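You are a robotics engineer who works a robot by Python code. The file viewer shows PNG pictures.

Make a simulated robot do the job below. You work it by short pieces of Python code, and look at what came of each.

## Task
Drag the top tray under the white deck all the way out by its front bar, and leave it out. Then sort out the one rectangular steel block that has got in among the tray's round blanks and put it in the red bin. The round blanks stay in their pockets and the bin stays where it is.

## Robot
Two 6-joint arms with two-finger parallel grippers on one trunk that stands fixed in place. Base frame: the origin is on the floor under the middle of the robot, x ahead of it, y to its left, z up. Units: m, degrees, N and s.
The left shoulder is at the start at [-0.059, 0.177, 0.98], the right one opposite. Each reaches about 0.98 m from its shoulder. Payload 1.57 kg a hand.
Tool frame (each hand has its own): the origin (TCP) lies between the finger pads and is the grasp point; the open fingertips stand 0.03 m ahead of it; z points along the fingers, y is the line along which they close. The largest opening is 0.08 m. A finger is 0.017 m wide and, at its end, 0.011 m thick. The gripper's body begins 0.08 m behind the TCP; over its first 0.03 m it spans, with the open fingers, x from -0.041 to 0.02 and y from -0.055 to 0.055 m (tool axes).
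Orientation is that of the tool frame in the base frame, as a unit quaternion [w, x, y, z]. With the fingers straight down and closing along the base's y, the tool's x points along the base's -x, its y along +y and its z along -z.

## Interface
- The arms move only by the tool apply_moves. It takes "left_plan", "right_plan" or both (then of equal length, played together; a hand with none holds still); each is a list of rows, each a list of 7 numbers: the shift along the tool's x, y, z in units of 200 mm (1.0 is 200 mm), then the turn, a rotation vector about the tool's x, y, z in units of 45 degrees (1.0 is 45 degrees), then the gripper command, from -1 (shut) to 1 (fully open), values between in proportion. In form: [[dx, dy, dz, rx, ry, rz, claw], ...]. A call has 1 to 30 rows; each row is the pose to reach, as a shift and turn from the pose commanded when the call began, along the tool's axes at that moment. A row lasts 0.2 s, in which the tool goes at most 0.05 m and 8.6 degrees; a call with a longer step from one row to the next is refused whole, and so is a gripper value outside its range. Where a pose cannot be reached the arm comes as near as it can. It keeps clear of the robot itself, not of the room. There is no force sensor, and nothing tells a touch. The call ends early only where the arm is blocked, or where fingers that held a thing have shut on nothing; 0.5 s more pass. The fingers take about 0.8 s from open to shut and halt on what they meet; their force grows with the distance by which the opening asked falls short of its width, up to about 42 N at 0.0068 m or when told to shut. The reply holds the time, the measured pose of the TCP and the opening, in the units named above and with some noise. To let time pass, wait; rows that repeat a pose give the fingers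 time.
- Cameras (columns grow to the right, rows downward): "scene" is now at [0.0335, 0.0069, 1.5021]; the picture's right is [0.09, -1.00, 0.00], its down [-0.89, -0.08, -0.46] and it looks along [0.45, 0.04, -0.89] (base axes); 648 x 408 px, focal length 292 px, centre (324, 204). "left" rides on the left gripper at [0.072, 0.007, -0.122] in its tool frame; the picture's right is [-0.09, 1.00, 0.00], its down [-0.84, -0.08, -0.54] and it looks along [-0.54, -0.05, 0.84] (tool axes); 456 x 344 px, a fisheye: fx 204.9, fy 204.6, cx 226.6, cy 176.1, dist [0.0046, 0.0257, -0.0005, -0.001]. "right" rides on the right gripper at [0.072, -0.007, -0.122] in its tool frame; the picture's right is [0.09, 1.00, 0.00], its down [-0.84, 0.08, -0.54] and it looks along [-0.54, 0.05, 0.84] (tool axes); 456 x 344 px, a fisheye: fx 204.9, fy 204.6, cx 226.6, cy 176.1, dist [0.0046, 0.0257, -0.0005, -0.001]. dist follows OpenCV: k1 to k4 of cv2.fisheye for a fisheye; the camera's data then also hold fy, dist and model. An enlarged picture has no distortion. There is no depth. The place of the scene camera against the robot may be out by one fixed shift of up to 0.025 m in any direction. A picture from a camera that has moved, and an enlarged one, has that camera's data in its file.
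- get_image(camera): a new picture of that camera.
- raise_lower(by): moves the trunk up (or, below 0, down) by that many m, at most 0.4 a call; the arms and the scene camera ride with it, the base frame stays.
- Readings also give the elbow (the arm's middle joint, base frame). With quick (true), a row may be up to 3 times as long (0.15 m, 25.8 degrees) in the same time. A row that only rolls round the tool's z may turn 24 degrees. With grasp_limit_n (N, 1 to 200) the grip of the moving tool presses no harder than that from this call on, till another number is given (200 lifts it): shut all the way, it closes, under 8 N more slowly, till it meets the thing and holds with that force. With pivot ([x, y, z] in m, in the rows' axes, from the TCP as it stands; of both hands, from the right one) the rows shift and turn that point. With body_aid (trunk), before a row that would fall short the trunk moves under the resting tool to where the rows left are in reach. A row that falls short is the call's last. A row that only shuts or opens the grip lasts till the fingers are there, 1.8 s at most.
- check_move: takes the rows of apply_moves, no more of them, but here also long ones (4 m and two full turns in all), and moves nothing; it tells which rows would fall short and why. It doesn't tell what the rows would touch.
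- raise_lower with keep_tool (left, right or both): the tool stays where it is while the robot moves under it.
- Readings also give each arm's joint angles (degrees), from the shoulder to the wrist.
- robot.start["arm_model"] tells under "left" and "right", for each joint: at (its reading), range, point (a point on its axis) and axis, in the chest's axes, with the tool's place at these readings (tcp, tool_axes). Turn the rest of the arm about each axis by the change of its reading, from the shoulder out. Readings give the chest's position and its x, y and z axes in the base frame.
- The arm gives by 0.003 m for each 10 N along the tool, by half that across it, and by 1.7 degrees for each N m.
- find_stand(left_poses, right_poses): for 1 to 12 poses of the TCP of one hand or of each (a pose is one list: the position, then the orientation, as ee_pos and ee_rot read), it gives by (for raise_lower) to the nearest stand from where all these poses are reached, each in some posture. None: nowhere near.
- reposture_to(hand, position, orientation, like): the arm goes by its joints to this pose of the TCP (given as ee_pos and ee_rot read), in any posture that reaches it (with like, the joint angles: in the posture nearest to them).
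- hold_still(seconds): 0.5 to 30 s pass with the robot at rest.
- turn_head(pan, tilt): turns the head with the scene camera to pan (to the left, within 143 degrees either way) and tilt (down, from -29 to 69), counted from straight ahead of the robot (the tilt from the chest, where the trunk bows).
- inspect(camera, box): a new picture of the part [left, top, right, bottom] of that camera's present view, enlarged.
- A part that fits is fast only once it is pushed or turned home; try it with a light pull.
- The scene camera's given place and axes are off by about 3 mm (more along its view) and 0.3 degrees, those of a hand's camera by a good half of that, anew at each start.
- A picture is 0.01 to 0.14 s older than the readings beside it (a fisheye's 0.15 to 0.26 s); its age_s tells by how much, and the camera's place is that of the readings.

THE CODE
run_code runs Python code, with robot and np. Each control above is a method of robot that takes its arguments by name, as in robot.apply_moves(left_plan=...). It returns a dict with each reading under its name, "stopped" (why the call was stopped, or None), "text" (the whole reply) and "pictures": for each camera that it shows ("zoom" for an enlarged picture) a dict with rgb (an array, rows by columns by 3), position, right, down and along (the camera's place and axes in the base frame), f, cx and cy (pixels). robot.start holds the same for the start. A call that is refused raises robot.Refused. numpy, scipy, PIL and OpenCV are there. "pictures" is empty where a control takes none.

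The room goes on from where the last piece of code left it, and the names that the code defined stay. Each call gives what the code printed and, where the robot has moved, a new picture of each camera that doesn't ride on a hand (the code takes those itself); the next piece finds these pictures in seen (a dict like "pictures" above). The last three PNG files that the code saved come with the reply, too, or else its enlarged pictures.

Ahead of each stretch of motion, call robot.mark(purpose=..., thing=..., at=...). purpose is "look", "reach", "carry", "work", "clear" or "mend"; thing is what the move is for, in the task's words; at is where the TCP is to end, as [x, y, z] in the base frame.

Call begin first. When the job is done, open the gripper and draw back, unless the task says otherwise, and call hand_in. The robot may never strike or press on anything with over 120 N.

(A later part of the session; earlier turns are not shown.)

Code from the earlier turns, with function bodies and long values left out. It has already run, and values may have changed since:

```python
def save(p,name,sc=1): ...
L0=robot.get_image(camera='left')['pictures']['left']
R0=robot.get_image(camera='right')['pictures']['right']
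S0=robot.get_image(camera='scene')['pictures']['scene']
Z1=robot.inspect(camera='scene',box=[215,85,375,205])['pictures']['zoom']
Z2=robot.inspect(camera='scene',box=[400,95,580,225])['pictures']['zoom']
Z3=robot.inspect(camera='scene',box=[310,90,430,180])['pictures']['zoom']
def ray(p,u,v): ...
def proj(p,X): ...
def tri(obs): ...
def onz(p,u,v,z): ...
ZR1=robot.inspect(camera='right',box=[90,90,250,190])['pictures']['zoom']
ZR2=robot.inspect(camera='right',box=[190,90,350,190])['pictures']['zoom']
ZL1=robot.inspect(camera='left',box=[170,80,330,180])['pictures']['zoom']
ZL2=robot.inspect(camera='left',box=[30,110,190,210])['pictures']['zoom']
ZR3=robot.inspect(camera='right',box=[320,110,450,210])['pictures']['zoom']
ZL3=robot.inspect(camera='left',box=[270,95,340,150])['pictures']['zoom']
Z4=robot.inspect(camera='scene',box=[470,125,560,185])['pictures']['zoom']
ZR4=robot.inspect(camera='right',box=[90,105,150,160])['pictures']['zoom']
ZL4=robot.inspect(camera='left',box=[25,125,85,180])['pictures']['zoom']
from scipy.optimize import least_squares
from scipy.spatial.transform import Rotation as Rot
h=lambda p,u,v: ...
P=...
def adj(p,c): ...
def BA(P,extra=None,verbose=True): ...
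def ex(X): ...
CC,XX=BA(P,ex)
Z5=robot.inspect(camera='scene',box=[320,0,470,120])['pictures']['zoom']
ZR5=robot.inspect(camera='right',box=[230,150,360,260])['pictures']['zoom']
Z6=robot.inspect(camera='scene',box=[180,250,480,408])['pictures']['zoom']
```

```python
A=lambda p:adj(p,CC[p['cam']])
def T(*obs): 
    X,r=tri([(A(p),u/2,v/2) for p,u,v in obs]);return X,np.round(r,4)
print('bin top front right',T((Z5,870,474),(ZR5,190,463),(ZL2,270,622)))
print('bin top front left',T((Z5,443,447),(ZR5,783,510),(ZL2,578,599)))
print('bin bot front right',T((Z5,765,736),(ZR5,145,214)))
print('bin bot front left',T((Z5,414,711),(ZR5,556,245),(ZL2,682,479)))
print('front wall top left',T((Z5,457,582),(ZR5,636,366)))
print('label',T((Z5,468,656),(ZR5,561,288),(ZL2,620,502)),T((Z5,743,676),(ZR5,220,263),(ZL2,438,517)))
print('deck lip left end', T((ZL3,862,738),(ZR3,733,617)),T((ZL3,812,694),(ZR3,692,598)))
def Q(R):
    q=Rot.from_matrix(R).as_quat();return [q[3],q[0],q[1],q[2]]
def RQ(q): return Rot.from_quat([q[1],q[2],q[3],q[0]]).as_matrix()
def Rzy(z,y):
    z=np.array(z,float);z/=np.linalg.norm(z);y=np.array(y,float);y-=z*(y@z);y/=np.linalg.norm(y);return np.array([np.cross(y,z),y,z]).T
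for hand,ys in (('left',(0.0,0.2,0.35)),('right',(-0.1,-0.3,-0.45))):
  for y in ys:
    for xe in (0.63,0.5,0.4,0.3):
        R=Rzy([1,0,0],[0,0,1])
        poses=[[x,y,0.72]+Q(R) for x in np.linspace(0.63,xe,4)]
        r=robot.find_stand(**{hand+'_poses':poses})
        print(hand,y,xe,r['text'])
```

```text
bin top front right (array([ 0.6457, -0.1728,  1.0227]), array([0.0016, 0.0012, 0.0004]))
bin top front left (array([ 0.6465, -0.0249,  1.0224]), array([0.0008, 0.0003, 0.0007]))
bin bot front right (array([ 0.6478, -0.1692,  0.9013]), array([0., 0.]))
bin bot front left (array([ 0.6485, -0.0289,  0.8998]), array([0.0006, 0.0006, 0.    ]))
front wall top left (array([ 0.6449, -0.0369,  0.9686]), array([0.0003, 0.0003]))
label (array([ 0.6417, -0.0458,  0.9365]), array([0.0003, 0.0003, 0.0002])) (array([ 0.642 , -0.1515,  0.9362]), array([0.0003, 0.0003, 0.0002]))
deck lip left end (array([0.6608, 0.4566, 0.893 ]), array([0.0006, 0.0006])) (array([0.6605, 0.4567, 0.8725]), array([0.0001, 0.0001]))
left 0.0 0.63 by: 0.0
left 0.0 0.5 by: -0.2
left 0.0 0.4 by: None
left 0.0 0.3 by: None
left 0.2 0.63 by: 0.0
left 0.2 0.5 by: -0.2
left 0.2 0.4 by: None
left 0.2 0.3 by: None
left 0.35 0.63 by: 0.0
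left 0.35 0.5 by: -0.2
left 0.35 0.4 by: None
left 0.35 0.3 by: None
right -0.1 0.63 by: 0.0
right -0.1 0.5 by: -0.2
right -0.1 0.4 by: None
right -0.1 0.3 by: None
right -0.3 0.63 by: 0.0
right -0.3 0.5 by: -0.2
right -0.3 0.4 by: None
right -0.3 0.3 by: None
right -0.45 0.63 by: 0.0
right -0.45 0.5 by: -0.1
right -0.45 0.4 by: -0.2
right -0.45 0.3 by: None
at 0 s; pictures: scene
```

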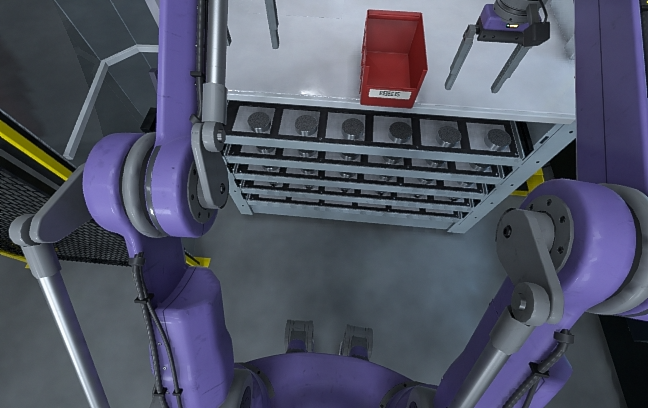

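```python
import time
def Rbar(yaw,pitch=0,up=1):
    a,b=np.radians([yaw,pitch]); return Rzy([np.cos(a)*np.cos(b),np.sin(a)*np.cos(b),-np.sin(b)],[0,0,up])
t=time.time()
for y in (-0.2,-0.3,-0.38,-0.46):
  for yaw in (15,30,45):
    out=[]
    for xe in (0.4,0.33,0.28,0.23,0.18):
        R=Rbar(yaw)
        poses=[[x,y,0.72]+Q(R) for x in np.linspace(0.63,xe,4)]
        r=robot.find_stand(right_poses=poses); out.append(r['by'])
        if r['by'] is None: break
    print(y,yaw,out)
print(time.time()-t)
```

```text
-0.2 15 [None]
-0.2 30 [-0.2, None]
-0.2 45 [-0.2, None]
-0.3 15 [-0.2, None]
-0.3 30 [-0.2, None]
-0.3 45 [-0.2, -0.2, -0.2, None]
-0.38 15 [-0.2, None]
-0.38 30 [-0.2, -0.2, -0.2, None]
-0.38 45 [-0.2, -0.2, -0.2, -0.2, None]
-0.46 15 [-0.2, -0.2, -0.2, None]
-0.46 30 [-0.2, -0.2, -0.2, -0.2, -0.2]
-0.46 45 [-0.2, -0.2, -0.2, None]
2.17557430267334
at 0 s; pictures: scene
```

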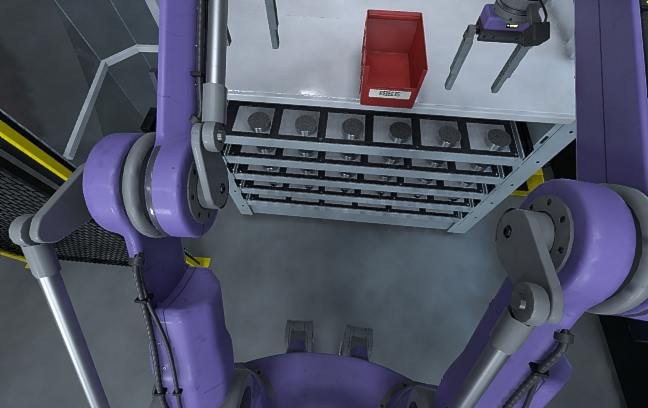

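```python
for y in (-0.36,-0.39,-0.42,-0.45):
  for yaw in (30,35,40,45):
    out=[]
    for xe in (0.28,0.25,0.22,0.19,0.16,0.13,0.10):
        R=Rbar(yaw)
        poses=[[x,y,0.72]+Q(R) for x in np.linspace(0.63,xe,5)]
        r=robot.find_stand(right_poses=poses)
        if r['by'] is None: break
        out.append((xe,r['by']))
    print(y,yaw,out[-2:])
for uv in ((70,5),(72,80),(80,128)): print('floor edge right',onz(A(R0),*uv,0))
print(onz(A(S0),600,320,0),onz(A(S0),625,405,0))
print('fence foot',onz(A(L0),303,42,0))
Z7=robot.inspect(camera='right',box=[0,0,150,170])['pictures']['zoom']
save(Z7,'a.png',2)
```

```text
-0.36 30 []
-0.36 35 [(0.28, -0.2)]
-0.36 40 [(0.28, -0.2), (0.25, -0.2)]
-0.36 45 [(0.25, -0.2), (0.22, -0.2)]
-0.39 30 [(0.28, -0.2)]
-0.39 35 [(0.28, -0.2), (0.25, -0.2)]
-0.39 40 [(0.25, -0.2), (0.22, -0.2)]
-0.39 45 [(0.25, -0.2), (0.22, -0.2)]
-0.42 30 [(0.28, -0.2), (0.25, -0.2)]
-0.42 35 [(0.22, -0.2), (0.19, -0.2)]
-0.42 40 [(0.25, -0.2), (0.22, -0.2)]
-0.42 45 [(0.28, -0.2), (0.25, -0.2)]
-0.45 30 [(0.22, -0.2), (0.19, -0.2)]
-0.45 35 [(0.25, -0.2), (0.22, -0.2)]
-0.45 40 [(0.25, -0.2), (0.22, -0.2)]
-0.45 45 [(0.28, -0.2), (0.25, -0.2)]
floor edge right [ 0.0571 -1.2699  0.    ]
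floor edge right [ 0.5679 -1.2858  0.    ]
floor edge right [ 0.9253 -1.2809  0.    ]
[ 0.2994 -1.2879  0.    ] [-0.04   -1.2802  0.    ]
fence foot [0.3763 0.6791 0.    ]
at 0 s; pictures: scene, a.png
```

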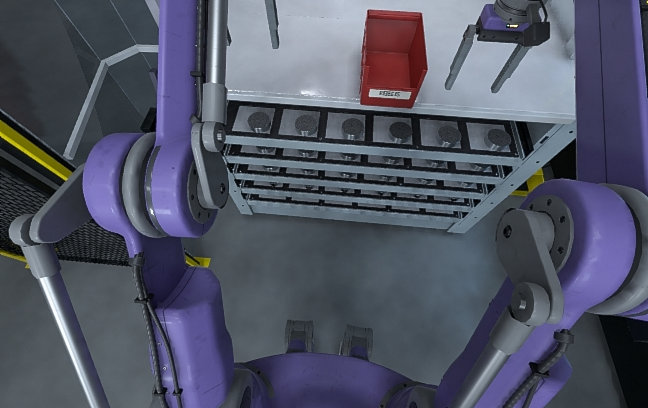

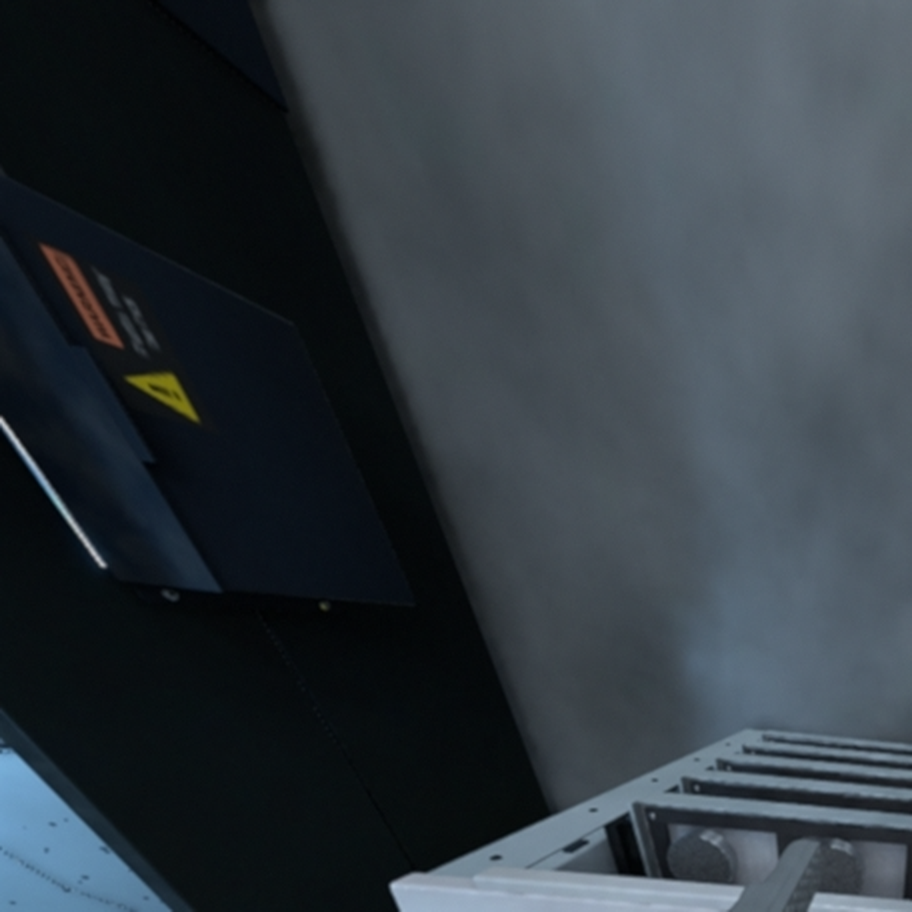

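```python
robot.mark(purpose='reach',thing='front bar of the top tray',at=[0.632,-0.42,0.719])
r=robot.raise_lower(by=-0.2)
print(r['text']); last=r
```

```text
clock: 3.0
left_ee_pos: [0.5443, 0.1978, 0.9274]
left_ee_rot: [-0.029, -0.001, 1.0, 0.0]
left_width: 0.0804
left_joint angles: [2.3, 38.5, 0.0, 41.4, 0.4, 80.0, -2.4]
left_elbow: [0.2006, 0.1853, 0.988]
right_ee_pos: [0.5304, -0.235, 0.9058]
right_ee_rot: [0.001, 0.0, 1.0, -0.001]
right_width: 0.0801
right_joint angles: [6.7, 22.3, 0.0, 59.7, 1.6, 76.6, -6.9]
right_elbow: [0.1323, -0.1947, 1.0542]
trunk travel left (down, up): [-0.063, 0.264]
chest position: [-0.0968, 0.0005, 0.7834]
chest axes: [[0.9728, 0.0, -0.2316], [0.0, 1.0, 0.0001], [0.2316, -0.0001, 0.9728]]
head pan, tilt: [5.3, 62.9]
the left hand was carried 0.011 m aside
at 3 s; pictures: scene
```

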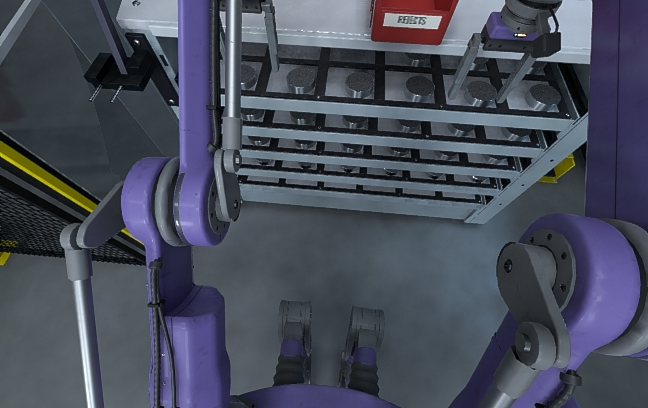

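```python
from scipy.spatial.transform import Slerp
cmd={h_:(np.array(last[h_+'_ee_pos']),RQ(last[h_+'_ee_rot'])) for h_ in ('left','right')}
def rows_from(hand,poses):
    p0,R0_=cmd[hand];rows=[]
    for p,R,g in poses:
        d=R0_.T@(np.array(p)-p0)/0.2; rv=np.degrees(Rot.from_matrix(R0_.T@R).as_rotvec())/45
        rows.append([float(v) for v in (*d,*rv,g)])
    return rows
def ease(n):
    t=np.arange(1,n+1)/n; return 0.5*(t+ (3*t*t-2*t**3))
def bez(pts,s):
    pts=[np.array(p,float) for p in pts]
    while len(pts)>1: pts=[a*(1-s)+b*s for a,b in zip(pts[:-1],pts[1:])]
    return pts[0]
def seg(pts,Ra,Rb,ga,gb,n,ss=None):
    sl=Slerp([0,1],Rot.from_matrix([Ra,Rb]))
    return [(bez(pts,s),sl(min(1,s)).as_matrix(),ga+(gb-ga)*s) for s in (ease(n) if ss is None else ss)]
def steps(hand,poses):
    ps=[cmd[hand]]+[(p,R) for p,R,g in poses]
    return max(np.linalg.norm(a[0]-b[0]) for a,b in zip(ps[:-1],ps[1:])),max(np.degrees(Rot.from_matrix(a[1].T@b[1]).magnitude()) for a,b in zip(ps[:-1],ps[1:]))
def chk(hand,poses):
    r=robot.check_move(**{hand+'_plan':rows_from(hand,poses)});return r['text']
def go(hand,poses,**kw):
    global last
    r=robot.apply_moves(**{hand+'_plan':rows_from(hand,poses)},**kw);last=r
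    if r['stopped'] is None: cmd[hand]=(np.array(poses[-1][0]),poses[-1][1])
    else: cmd[hand]=(np.array(r[hand+'_ee_pos']),RQ(r[hand+'_ee_rot']))
    print('stopped',r['stopped']);print(r['text'])
    print('err',np.array(r[hand+'_ee_pos'])-poses[-1][0],np.degrees(Rot.from_matrix(RQ(r[hand+'_ee_rot'])@poses[-1][1].T).as_rotvec()))
    return r
gw=lambda w:w/0.04-1
RB=Rbar(35); G=np.array([0.637,-0.42,0.719]); PRE=G-0.085*RB[:,2]
p0,Rr=cmd['right']
path1=seg([p0,[0.52,-0.40,0.82],PRE-0.06*RB[:,2],PRE],Rr,RB,1,gw(0.066),17)
print(steps('right',path1)); print(chk('right',path1))
print(chk('right',path1+[(G-[d,0,0],RB,-1) for d in (0,.1,.2,.25,.3,.35,.38,.41,.44,.47,.5)]))
R1=robot.get_image(camera='right')['pictures']['right'];R1['cam']='R'
L1=robot.get_image(camera='left')['pictures']['left'];L1['cam']='L'
save(R1,'a.png',2);save(L1,'b.png',2)
```

```text
(np.float64(0.0305780677442801), np.float64(7.520892035706234))
every row is in reach
right hand would fall short: row 27, 28 (row 27: joint 3 at its end (1 is at the shoulder); short by 0.02 m and 0.0 degrees; no clear posture reaches the last pose from here; it does with the tool turned by [-17.0, 25.0, 0.0] degrees about the base axes; with body_aid the robot looks for a place from which the rows are in reach)
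at 3 s; pictures: scene, a.png, b.png
```

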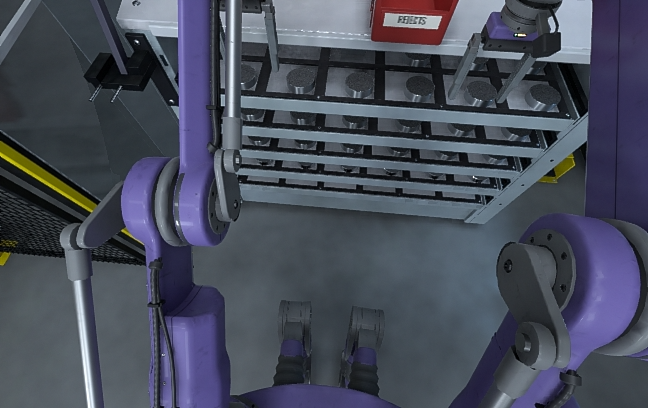

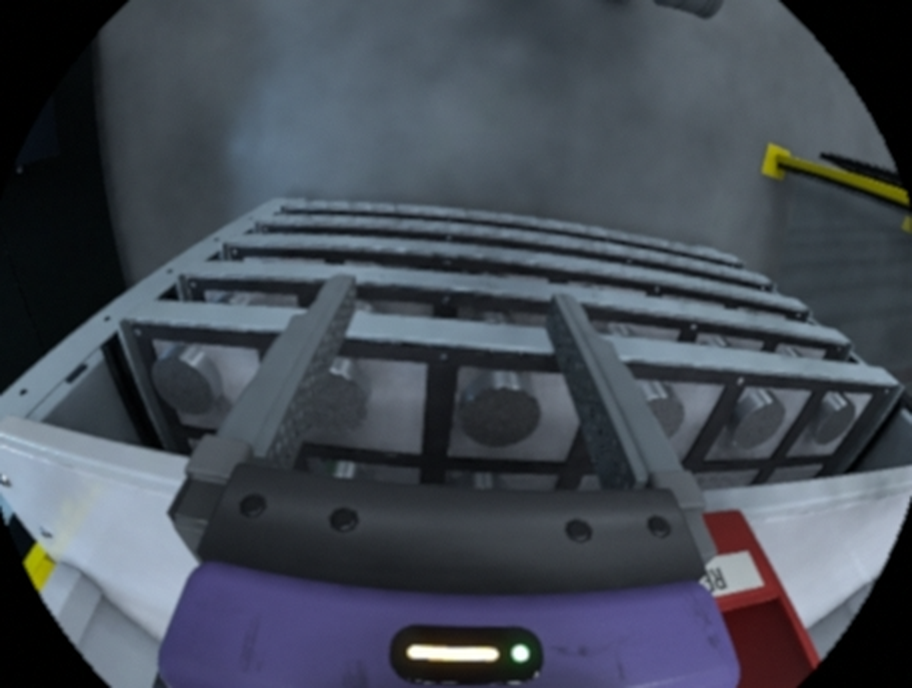

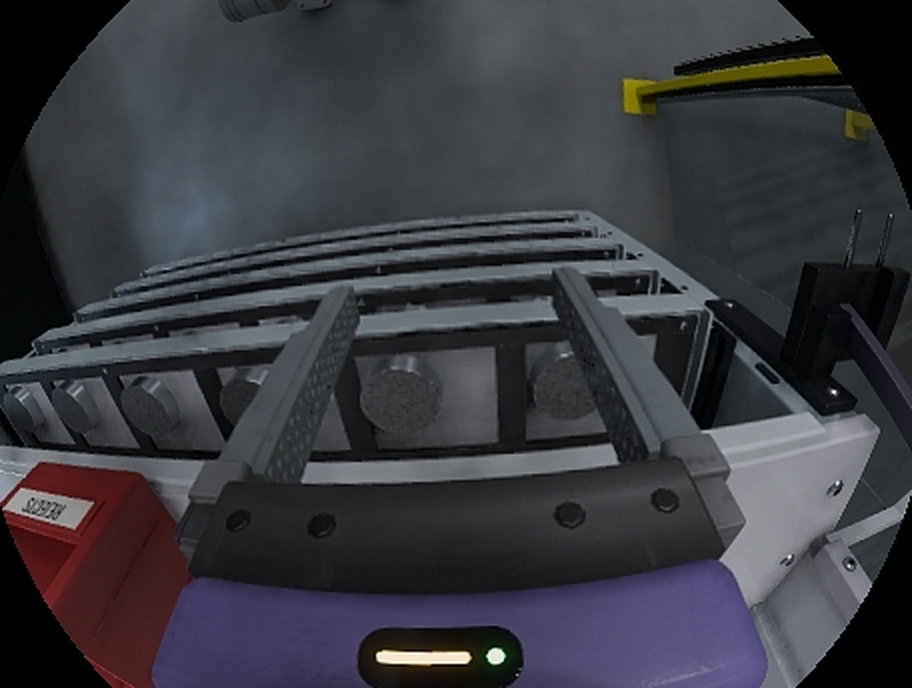

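```python
for y,yaw in ((-0.43,33),(-0.44,32),(-0.45,30),(-0.47,27)):
    R=Rbar(yaw);g=np.array([0.637,y,0.719])
    print(y,yaw,chk('right',path1+[(g-[d,0,0],R,-1) for d in (0,.2,.3,.4,.44,.46,.48,.5,.52,.54)])[:130])
```

```text
-0.43 33 right hand would fall short: row 23, 24, 25, 26, 27 (row 23: joint 3 at its end (1 is at the shoulder); short by 0.01 m and 0.0 de
-0.44 32 right hand would fall short: row 24, 25, 26, 27 (row 24: joint 3 at its end (1 is at the shoulder); short by 0.018 m and 0.0 degre
-0.45 30 right hand would fall short: row 24, 25, 26, 27 (row 24: the arm would meet the robot's body; short by 0.014 m and 0.0 degrees; no
-0.47 27 right hand would fall short: row 25, 26, 27 (row 25: the arm would meet the robot's body; short by 0.018 m and 0.0 degrees; no cle
at 3 s; pictures: scene
```

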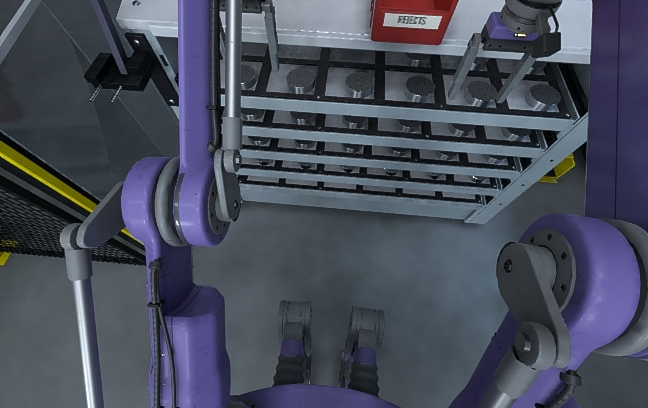

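```python
RB=Rbar(32); G=np.array([0.637,-0.44,0.719]); PRE=G-0.08*RB[:,2]
p0,Rr=cmd['right']
path1=seg([p0,[0.52,-0.40,0.82],PRE-0.05*RB[:,2],PRE],Rr,RB,1,gw(0.066),16)
print(steps('right',path1)); t=chk('right',path1);print(t)
assert t.startswith('every')
robot.mark(purpose='reach',thing='front bar of the top tray',at=G.tolist())
go('right',path1)
R2=robot.get_image(camera='right')['pictures']['right'];R2['cam']='R'
ZR6=robot.inspect(camera='right',box=[140,80,320,260])['pictures']['zoom'];ZR6['cam']='R'
save(R2,'a.png',2);save(ZR6,'b.png',2)
```

```text
(np.float64(0.03301895030849638), np.float64(8.071126885849655))
every row is in reach
stopped None
clock: 6.6
left_ee_pos: [0.5456, 0.1966, 0.9284]
left_ee_rot: [-0.029, -0.001, 1.0, 0.0]
left_width: 0.0804
left_joint angles: [2.3, 38.5, 0.0, 41.6, 0.4, 80.0, -2.4]
left_elbow: [0.2006, 0.1853, 0.988]
right_ee_pos: [0.5715, -0.4823, 0.7163]
right_ee_rot: [0.342, 0.343, 0.618, 0.62]
right_width: 0.0672
right_joint angles: [43.1, 48.8, 0.0, 124.6, 101.8, 76.2, -9.9]
right_elbow: [0.1688, -0.3532, 0.9539]
right joints allow a turn about the tool's z of: [180.0, -160.0]
trunk travel left (down, up): [-0.063, 0.264]
chest position: [-0.096, -0.0005, 0.7834]
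chest axes: [[0.9726, 0.0, -0.2323], [0.0, 1.0, 0.0001], [0.2323, -0.0001, 0.9726]]
head pan, tilt: [5.3, 62.9]
err [ 0.0023  0.0001 -0.0027] [ 0.1809 -0.0077  0.0875]
at 7 s; pictures: scene, a.png, b.png
```

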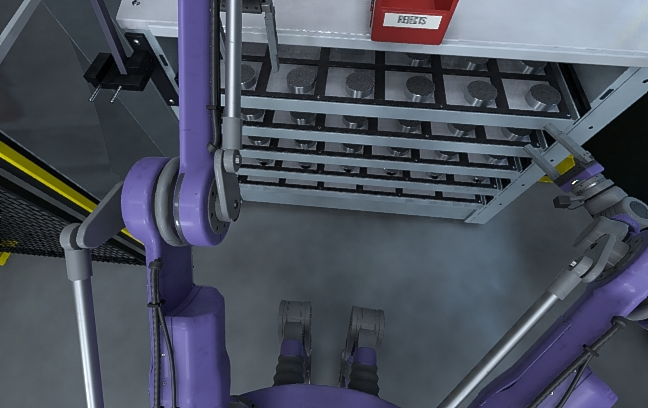

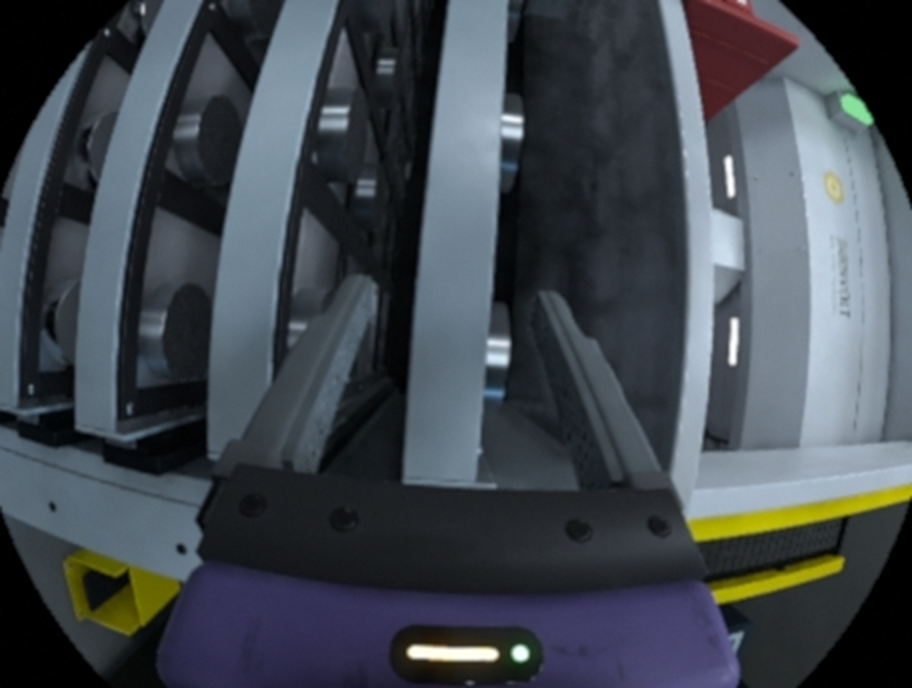

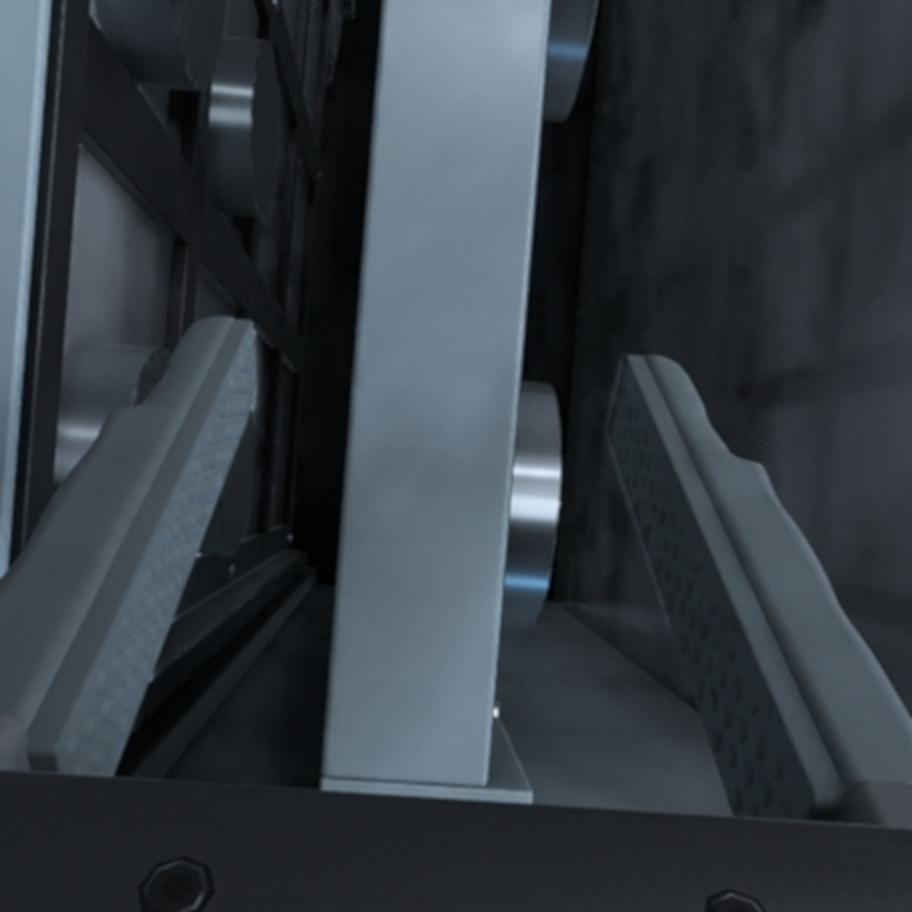

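```python
def onx(p,u,v,x):
    o,d=ray(p,u,v);return o+d*(x-o[0])/d[0]
for uv in ((380,20),(352,400),(323,776),(549,20),(519,380),(487,786),(532,802)):
    print(uv,onx(A(ZR6),uv[0]/2,uv[1]/2,0.635),onx(ZR6,uv[0]/2,uv[1]/2,0.635))
print(T((ZR6,487,786),(ZR4,321,383),(Z4,731,462)))
print(T((ZR6,323,776),(ZR4,402,337),(Z4,638,557)))
print(T((ZR6,532,802),(ZR4,276,396),(Z4,779,437)))
def ony(p,u,v,y):
    o,d=ray(p,u,v);return o+d*(y-o[1])/d[1]
print('tray2 rear',ony(A(ZR6),289/2,527/2,-0.556), onz(A(ZR6),268/2,530/2,0.621))
# blank 6 outline
for uv in ((390,52),(595,200),(470,295),(270,140)): print(onz(A(Z4),uv[0]/2,uv[1]/2,0.762))
print(onx(A(ZR6),561/2,480/2,0.675))
```

```text
(380, 20) [ 0.635  -0.3814  0.698 ] [ 0.635  -0.3839  0.6985]
(352, 400) [ 0.635  -0.4685  0.698 ] [ 0.635  -0.4702  0.6984]
(323, 776) [ 0.635  -0.5554  0.6978] [ 0.635  -0.5565  0.6981]
(549, 20) [ 0.635  -0.3775  0.7367] [ 0.635  -0.3801  0.7369]
(519, 380) [ 0.635  -0.4608  0.7361] [ 0.635  -0.4626  0.7362]
(487, 786) [ 0.635  -0.5555  0.7359] [ 0.635  -0.5566  0.7359]
(532, 802) [ 0.635  -0.5586  0.7467] [ 0.635  -0.5597  0.7466]
(array([ 0.6354, -0.5551,  0.7358]), array([0.0006, 0.0005, 0.0005]))
(array([ 0.6355, -0.5557,  0.6978]), array([0.0001, 0.0004, 0.0003]))
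(array([ 0.6352, -0.5587,  0.7468]), array([0.0001, 0.0003, 0.0003]))
tray2 rear [ 1.5653 -0.556   0.5832] [ 1.0867 -0.5298  0.621 ]
[ 0.7292 -0.4796  0.762 ]
[ 0.6883 -0.5195  0.762 ]
[ 0.6572 -0.4853  0.762 ]
[ 0.6992 -0.4468  0.762 ]
[ 0.675  -0.4827  0.7552]
at 7 s; pictures: none, as the robot has not moved
```

```python
ZR7=robot.inspect(camera='right',box=[140,10,240,150])['pictures']['zoom'];ZR7['cam']='R'
ZR8=robot.inspect(camera='right',box=[155,160,225,240])['pictures']['zoom'];ZR8['cam']='R'
def saveg(p,name,sc=2,g=0.55):
    save({'rgb':255*(np.asarray(p['rgb'])/255.)**g},name,sc)
saveg(ZR7,'a.png');saveg(ZR8,'b.png')
```

```text
at 7 s; pictures: a.png, b.png
```

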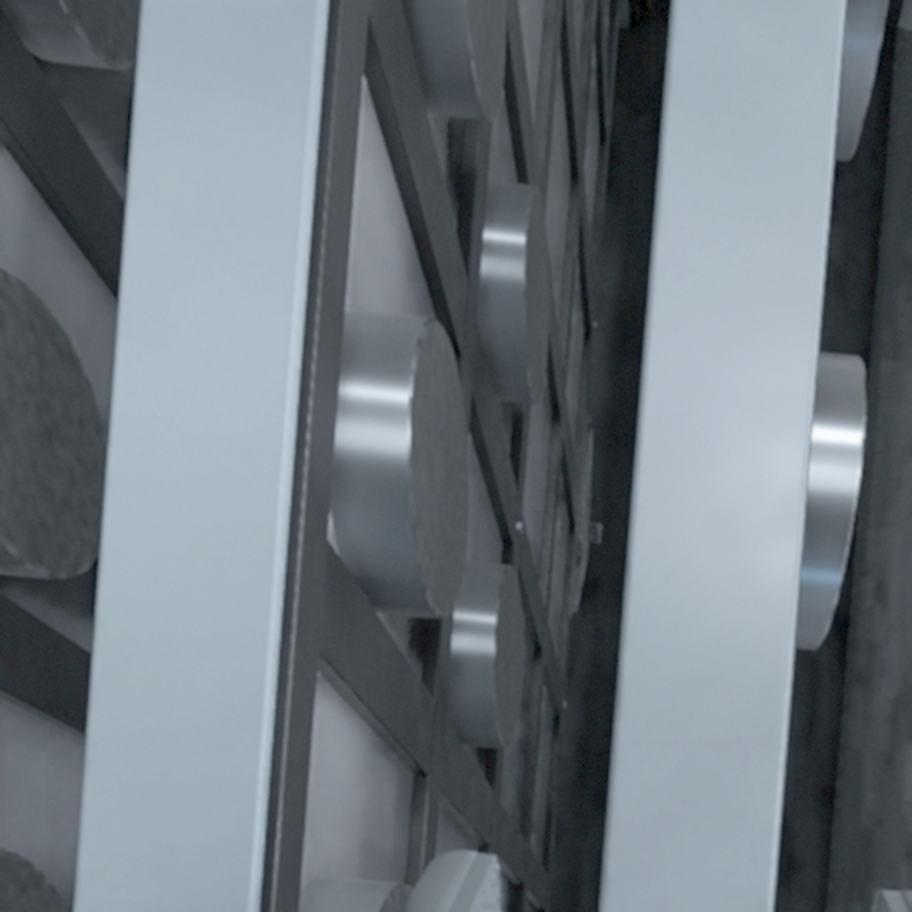

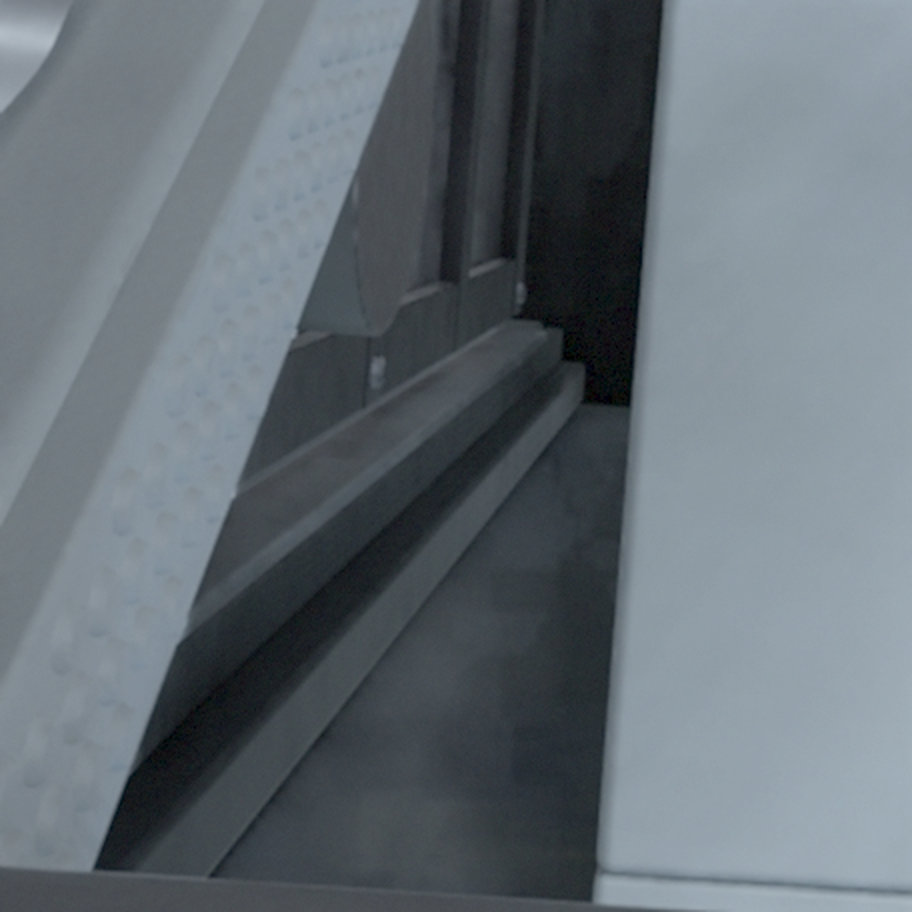

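```python
print(onz(A(ZR8),520/2,294/2,0.623),onz(A(ZR8),378/2,372/2,0.623),onz(A(ZR8),544/2,330/2,0.631))
print(onz(A(ZR7),519/2,526/2,0.623),onz(A(ZR7),564/2,706/2,0.623),onz(A(ZR7),595/2,325/2,0.623))
```

```text
[ 1.2179 -0.5446  0.623 ] [ 0.9321 -0.5436  0.623 ] [ 1.2338 -0.5584  0.631 ]
[ 0.9381 -0.2246  0.623 ] [ 1.2323 -0.2232  0.623 ] [1.2556 0.1199 0.623 ]
at 7 s; pictures: none, as the robot has not moved
```

```python
G=np.array([0.636,-0.44,0.7197])
p0,_=cmd['right']
path=seg([p0,G],RB,RB,gw(0.066),gw(0.066),5)+[(G,RB,-1)]
robot.mark(purpose='reach',thing='front bar of the top tray',at=G.tolist())
go('right',path,grasp_limit_n=30)
R3=robot.get_image(camera='right')['pictures']['right'];R3['cam']='R'
ZR9=robot.inspect(camera='right',box=[170,110,290,250])['pictures']['zoom'];ZR9['cam']='R'
save(R3,'a.png',2);save(ZR9,'b.png',2)
```

```text
stopped None
clock: 9.7
left_ee_pos: [0.5454, 0.1968, 0.9284]
left_ee_rot: [-0.029, -0.001, 1.0, 0.0]
left_width: 0.0804
left_joint angles: [2.3, 38.5, 0.0, 41.6, 0.4, 80.0, -2.4]
left_elbow: [0.2006, 0.1853, 0.988]
right_ee_pos: [0.6359, -0.4415, 0.7185]
right_ee_rot: [0.343, 0.342, 0.618, 0.619]
right_width: 0.0398
right_joint angles: [36.5, 50.6, 0.0, 119.2, 102.2, 69.7, -11.4]
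right_elbow: [0.1885, -0.3325, 0.942]
right joints allow a turn about the tool's z of: [180.0, -160.0]
trunk travel left (down, up): [-0.063, 0.264]
chest position: [-0.0962, -0.0003, 0.7834]
chest axes: [[0.9727, 0.0, -0.232], [0.0, 1.0, -0.0002], [0.232, 0.0001, 0.9727]]
head pan, tilt: [5.3, 62.9]
err [-0.0001 -0.0015 -0.0012] [ 0.0316 -0.1102  0.0482]
at 10 s; pictures: scene, a.png, b.png
```

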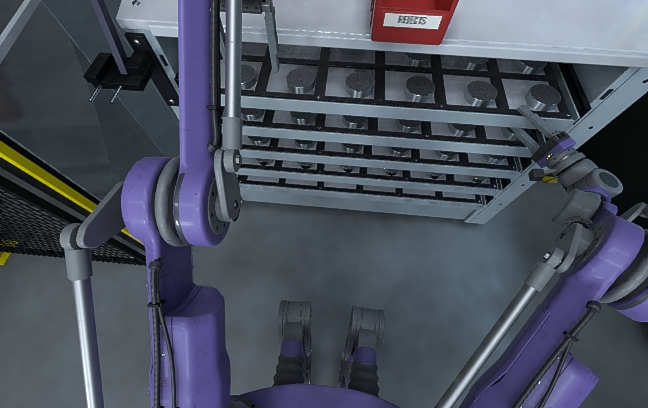

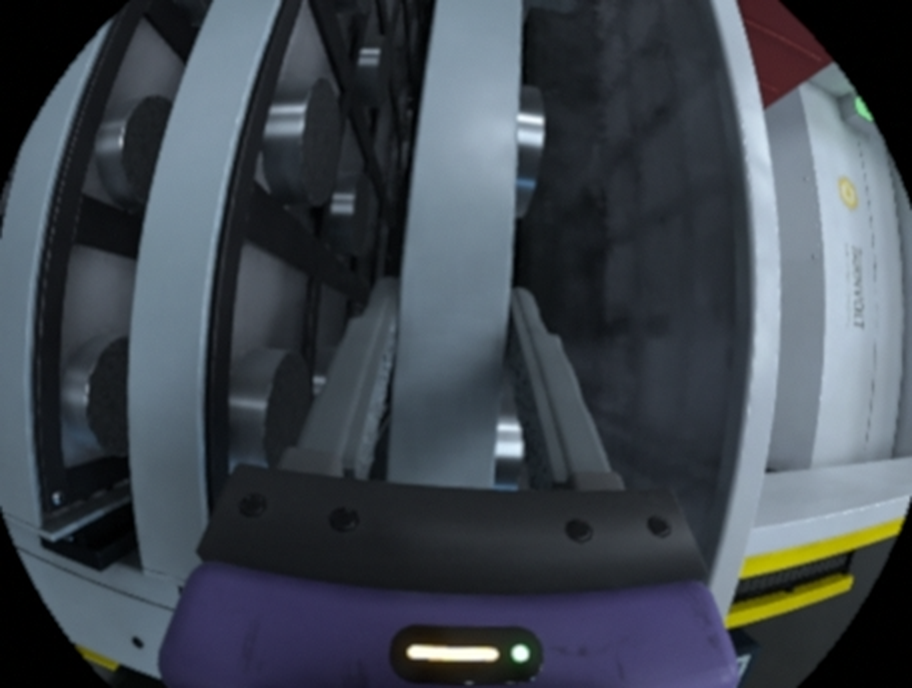

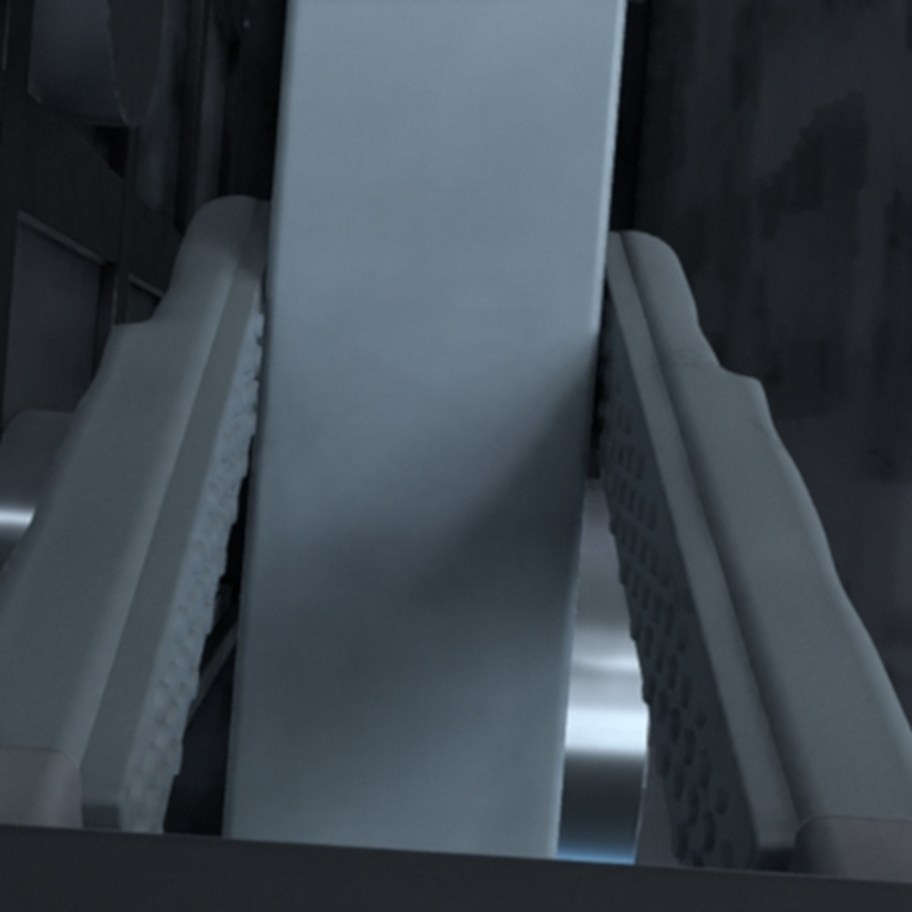

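```python
def barw(z):
    g=np.asarray(z['rgb']).astype(float).mean(2);ws=[]
    for v in range(10,90,4):
        row=g[v-1:v+2].mean(0);d=np.gradient(row)
        i=100+np.argmax(d[100:200]);j=260+np.argmin(d[260:350])
        c=lambda k:(np.abs(d[k-2:k+3])*np.arange(k-2,k+3)).sum()/np.abs(d[k-2:k+3]).sum()
        ws.append(c(j)-c(i))
    return np.median(ws)
w0=barw(ZR9);d0=0.635-ZR9['position'][0];print(w0,d0)
def slip():
    z=robot.inspect(camera='right',box=[170,110,290,250])['pictures']['zoom'];return d0*(w0/barw(z)-1),z
U=np.array([-1,0.0015,0])
robot.mark(purpose='work',thing='top tray, by its front bar',at=(G+0.26*U).tolist())
t=np.arange(1,18)/17; ss=0.25*t+0.75*(3*t*t-2*t**3)
go('right',seg([G,G+0.26*U],RB,RB,-1,-1,17,ss))
s_,z=slip();print('slip',s_)
save(z,'a.png',1)
save(robot.get_image(camera='scene')['pictures']['scene'],'b.png',2)
save(robot.get_image(camera='left')['pictures']['left'],'c.png',2)
```

```text
169.04308913437268 0.13990000000000002
stopped None
clock: 13.5
left_ee_pos: [0.5459, 0.1962, 0.9282]
left_ee_rot: [-0.03, 0.0, 1.0, 0.0]
left_width: 0.0804
left_joint angles: [2.3, 38.9, 0.0, 41.2, 0.4, 80.0, -2.4]
left_elbow: [0.2064, 0.1827, 0.9828]
right_ee_pos: [0.3788, -0.4413, 0.7188]
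right_ee_rot: [0.344, 0.341, 0.617, 0.62]
right_width: 0.0398
right_joint angles: [55.2, 36.3, 0.0, 149.7, 101.6, 87.9, -7.7]
right_elbow: [0.109, -0.3445, 1.0208]
right joints allow a turn about the tool's z of: [180.0, -160.0]
trunk travel left (down, up): [-0.063, 0.264]
chest position: [-0.0959, -0.0006, 0.7834]
chest axes: [[0.9726, 0.0001, -0.2324], [0.0, 1.0, 0.0003], [0.2324, -0.0003, 0.9726]]
head pan, tilt: [5.3, 62.9]
err [ 0.0028 -0.0017 -0.0009] [ 0.0948 -0.3305  0.0482]
slip -0.00019644891854402155
at 13 s; pictures: scene, a.png, b.png, c.png
```

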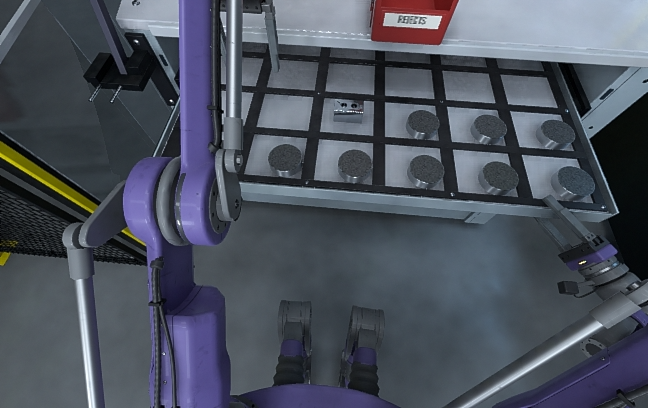

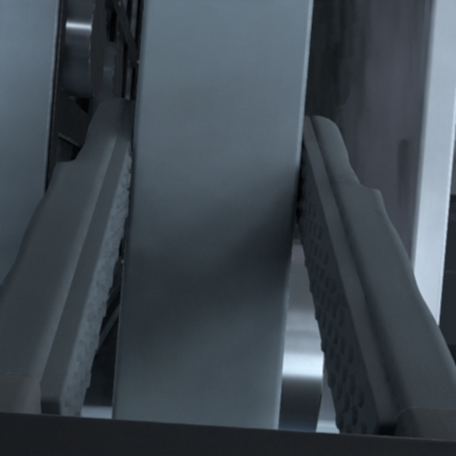

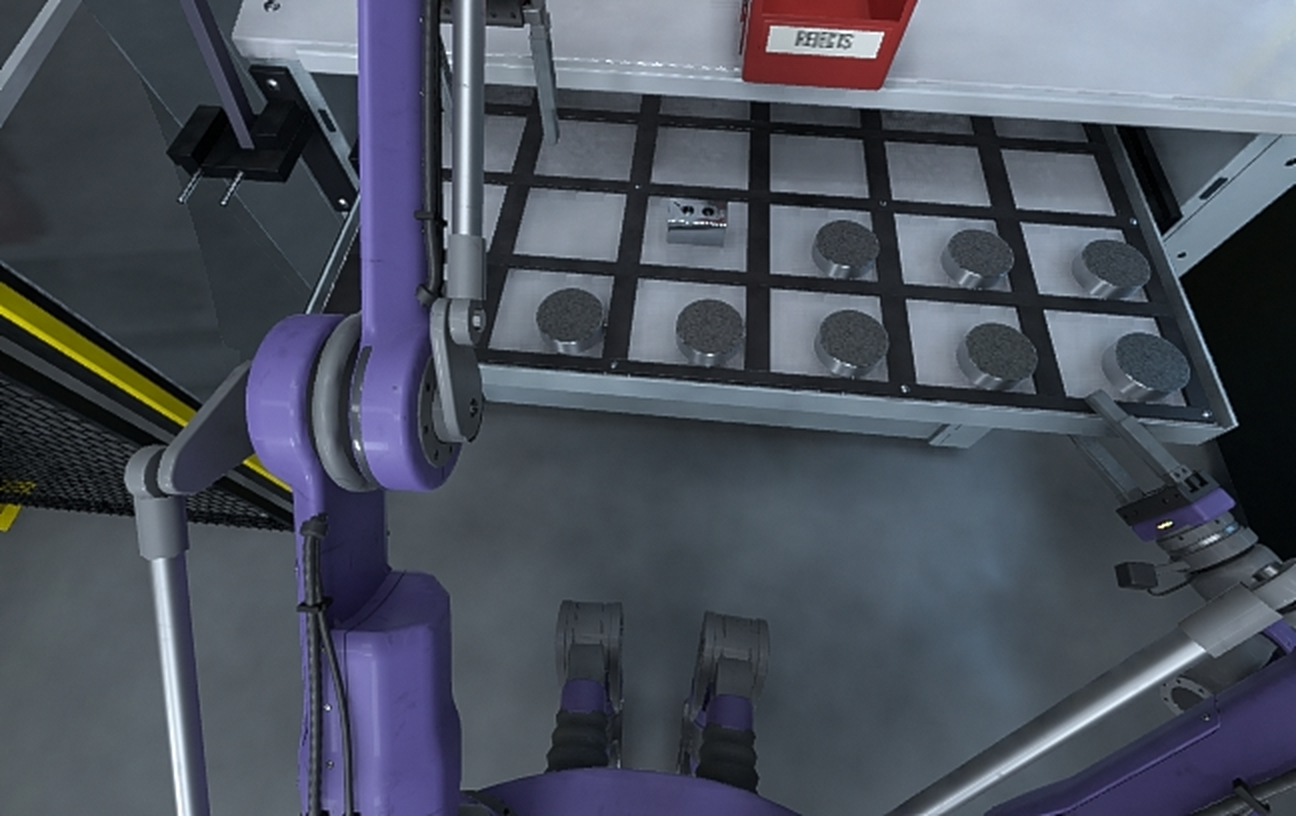

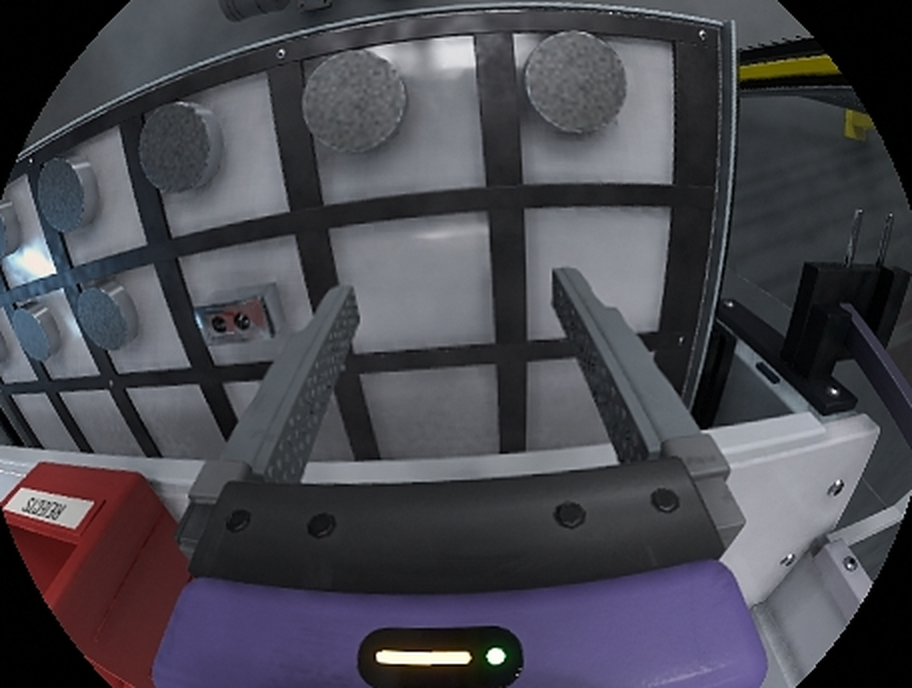

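```python
import io,contextlib
dist=0.26
robot.mark(purpose='work',thing='top tray, by its front bar',at=(G+0.40*U).tolist())
while dist<0.40:
    a=G+dist*U; dist+=0.024; b=G+dist*U
    with contextlib.redirect_stdout(io.StringIO()):
        r=go('right',seg([a,b],RB,RB,-1,-1,2,[0.55,1.0]),grasp_limit_n=25)
    lag=r['right_ee_pos'][0]-b[0]; s_,z=slip()
    print(round(dist,3),r['clock'],r['stopped'],r['right_ee_pos'],r['right_width'],'lag',round(lag,4),'slip',round(s_,4))
    if r['stopped'] or lag>0.007 or s_>0.002: break
print(r['text'])
save(z,'a.png',1)
save(robot.get_image(camera='scene')['pictures']['scene'],'b.png',2)
save(robot.get_image(camera='left')['pictures']['left'],'c.png',2)
```

```text
0.284 14.2 None [0.3511, -0.4407, 0.72] 0.0398 lag -0.0009 slip -0.0004
0.308 15.0 None [0.3275, -0.44, 0.719] 0.0398 lag -0.0005 slip -0.0004
0.332 15.8 None [0.3026, -0.4415, 0.7192] 0.0398 lag -0.0014 slip -0.0002
0.356 16.6 None [0.2788, -0.4399, 0.7182] 0.0398 lag -0.0012 slip -0.0002
0.38 17.4 None [0.2549, -0.4401, 0.7187] 0.0398 lag -0.0011 slip -0.0029
0.404 18.3 None [0.2299, -0.4402, 0.7196] 0.0398 lag -0.0021 slip -0.0016
clock: 18.3
left_ee_pos: [0.5463, 0.1965, 0.9275]
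left_ee_rot: [-0.03, 0.0, 1.0, 0.0]
left_width: 0.0804
left_joint angles: [2.3, 38.9, 0.0, 41.2, 0.4, 80.0, -2.4]
left_elbow: [0.2064, 0.1827, 0.9828]
right_ee_pos: [0.2299, -0.4402, 0.7196]
right_ee_rot: [0.344, 0.341, 0.617, 0.62]
right_width: 0.0398
right_joint angles: [72.3, 37.5, 0.0, 163.4, 102.1, 104.6, -4.2]
right_elbow: [0.0605, -0.3756, 1.0278]
right joints allow a turn about the tool's z of: [170.0, -160.0]
trunk travel left (down, up): [-0.063, 0.264]
chest position: [-0.0962, -0.0005, 0.7834]
chest axes: [[0.9727, 0.0, -0.2321], [0.0, 1.0, 0.0002], [0.2321, -0.0002, 0.9727]]
head pan, tilt: [5.3, 62.9]
at 18 s; pictures: scene, a.png, b.png, c.png
```

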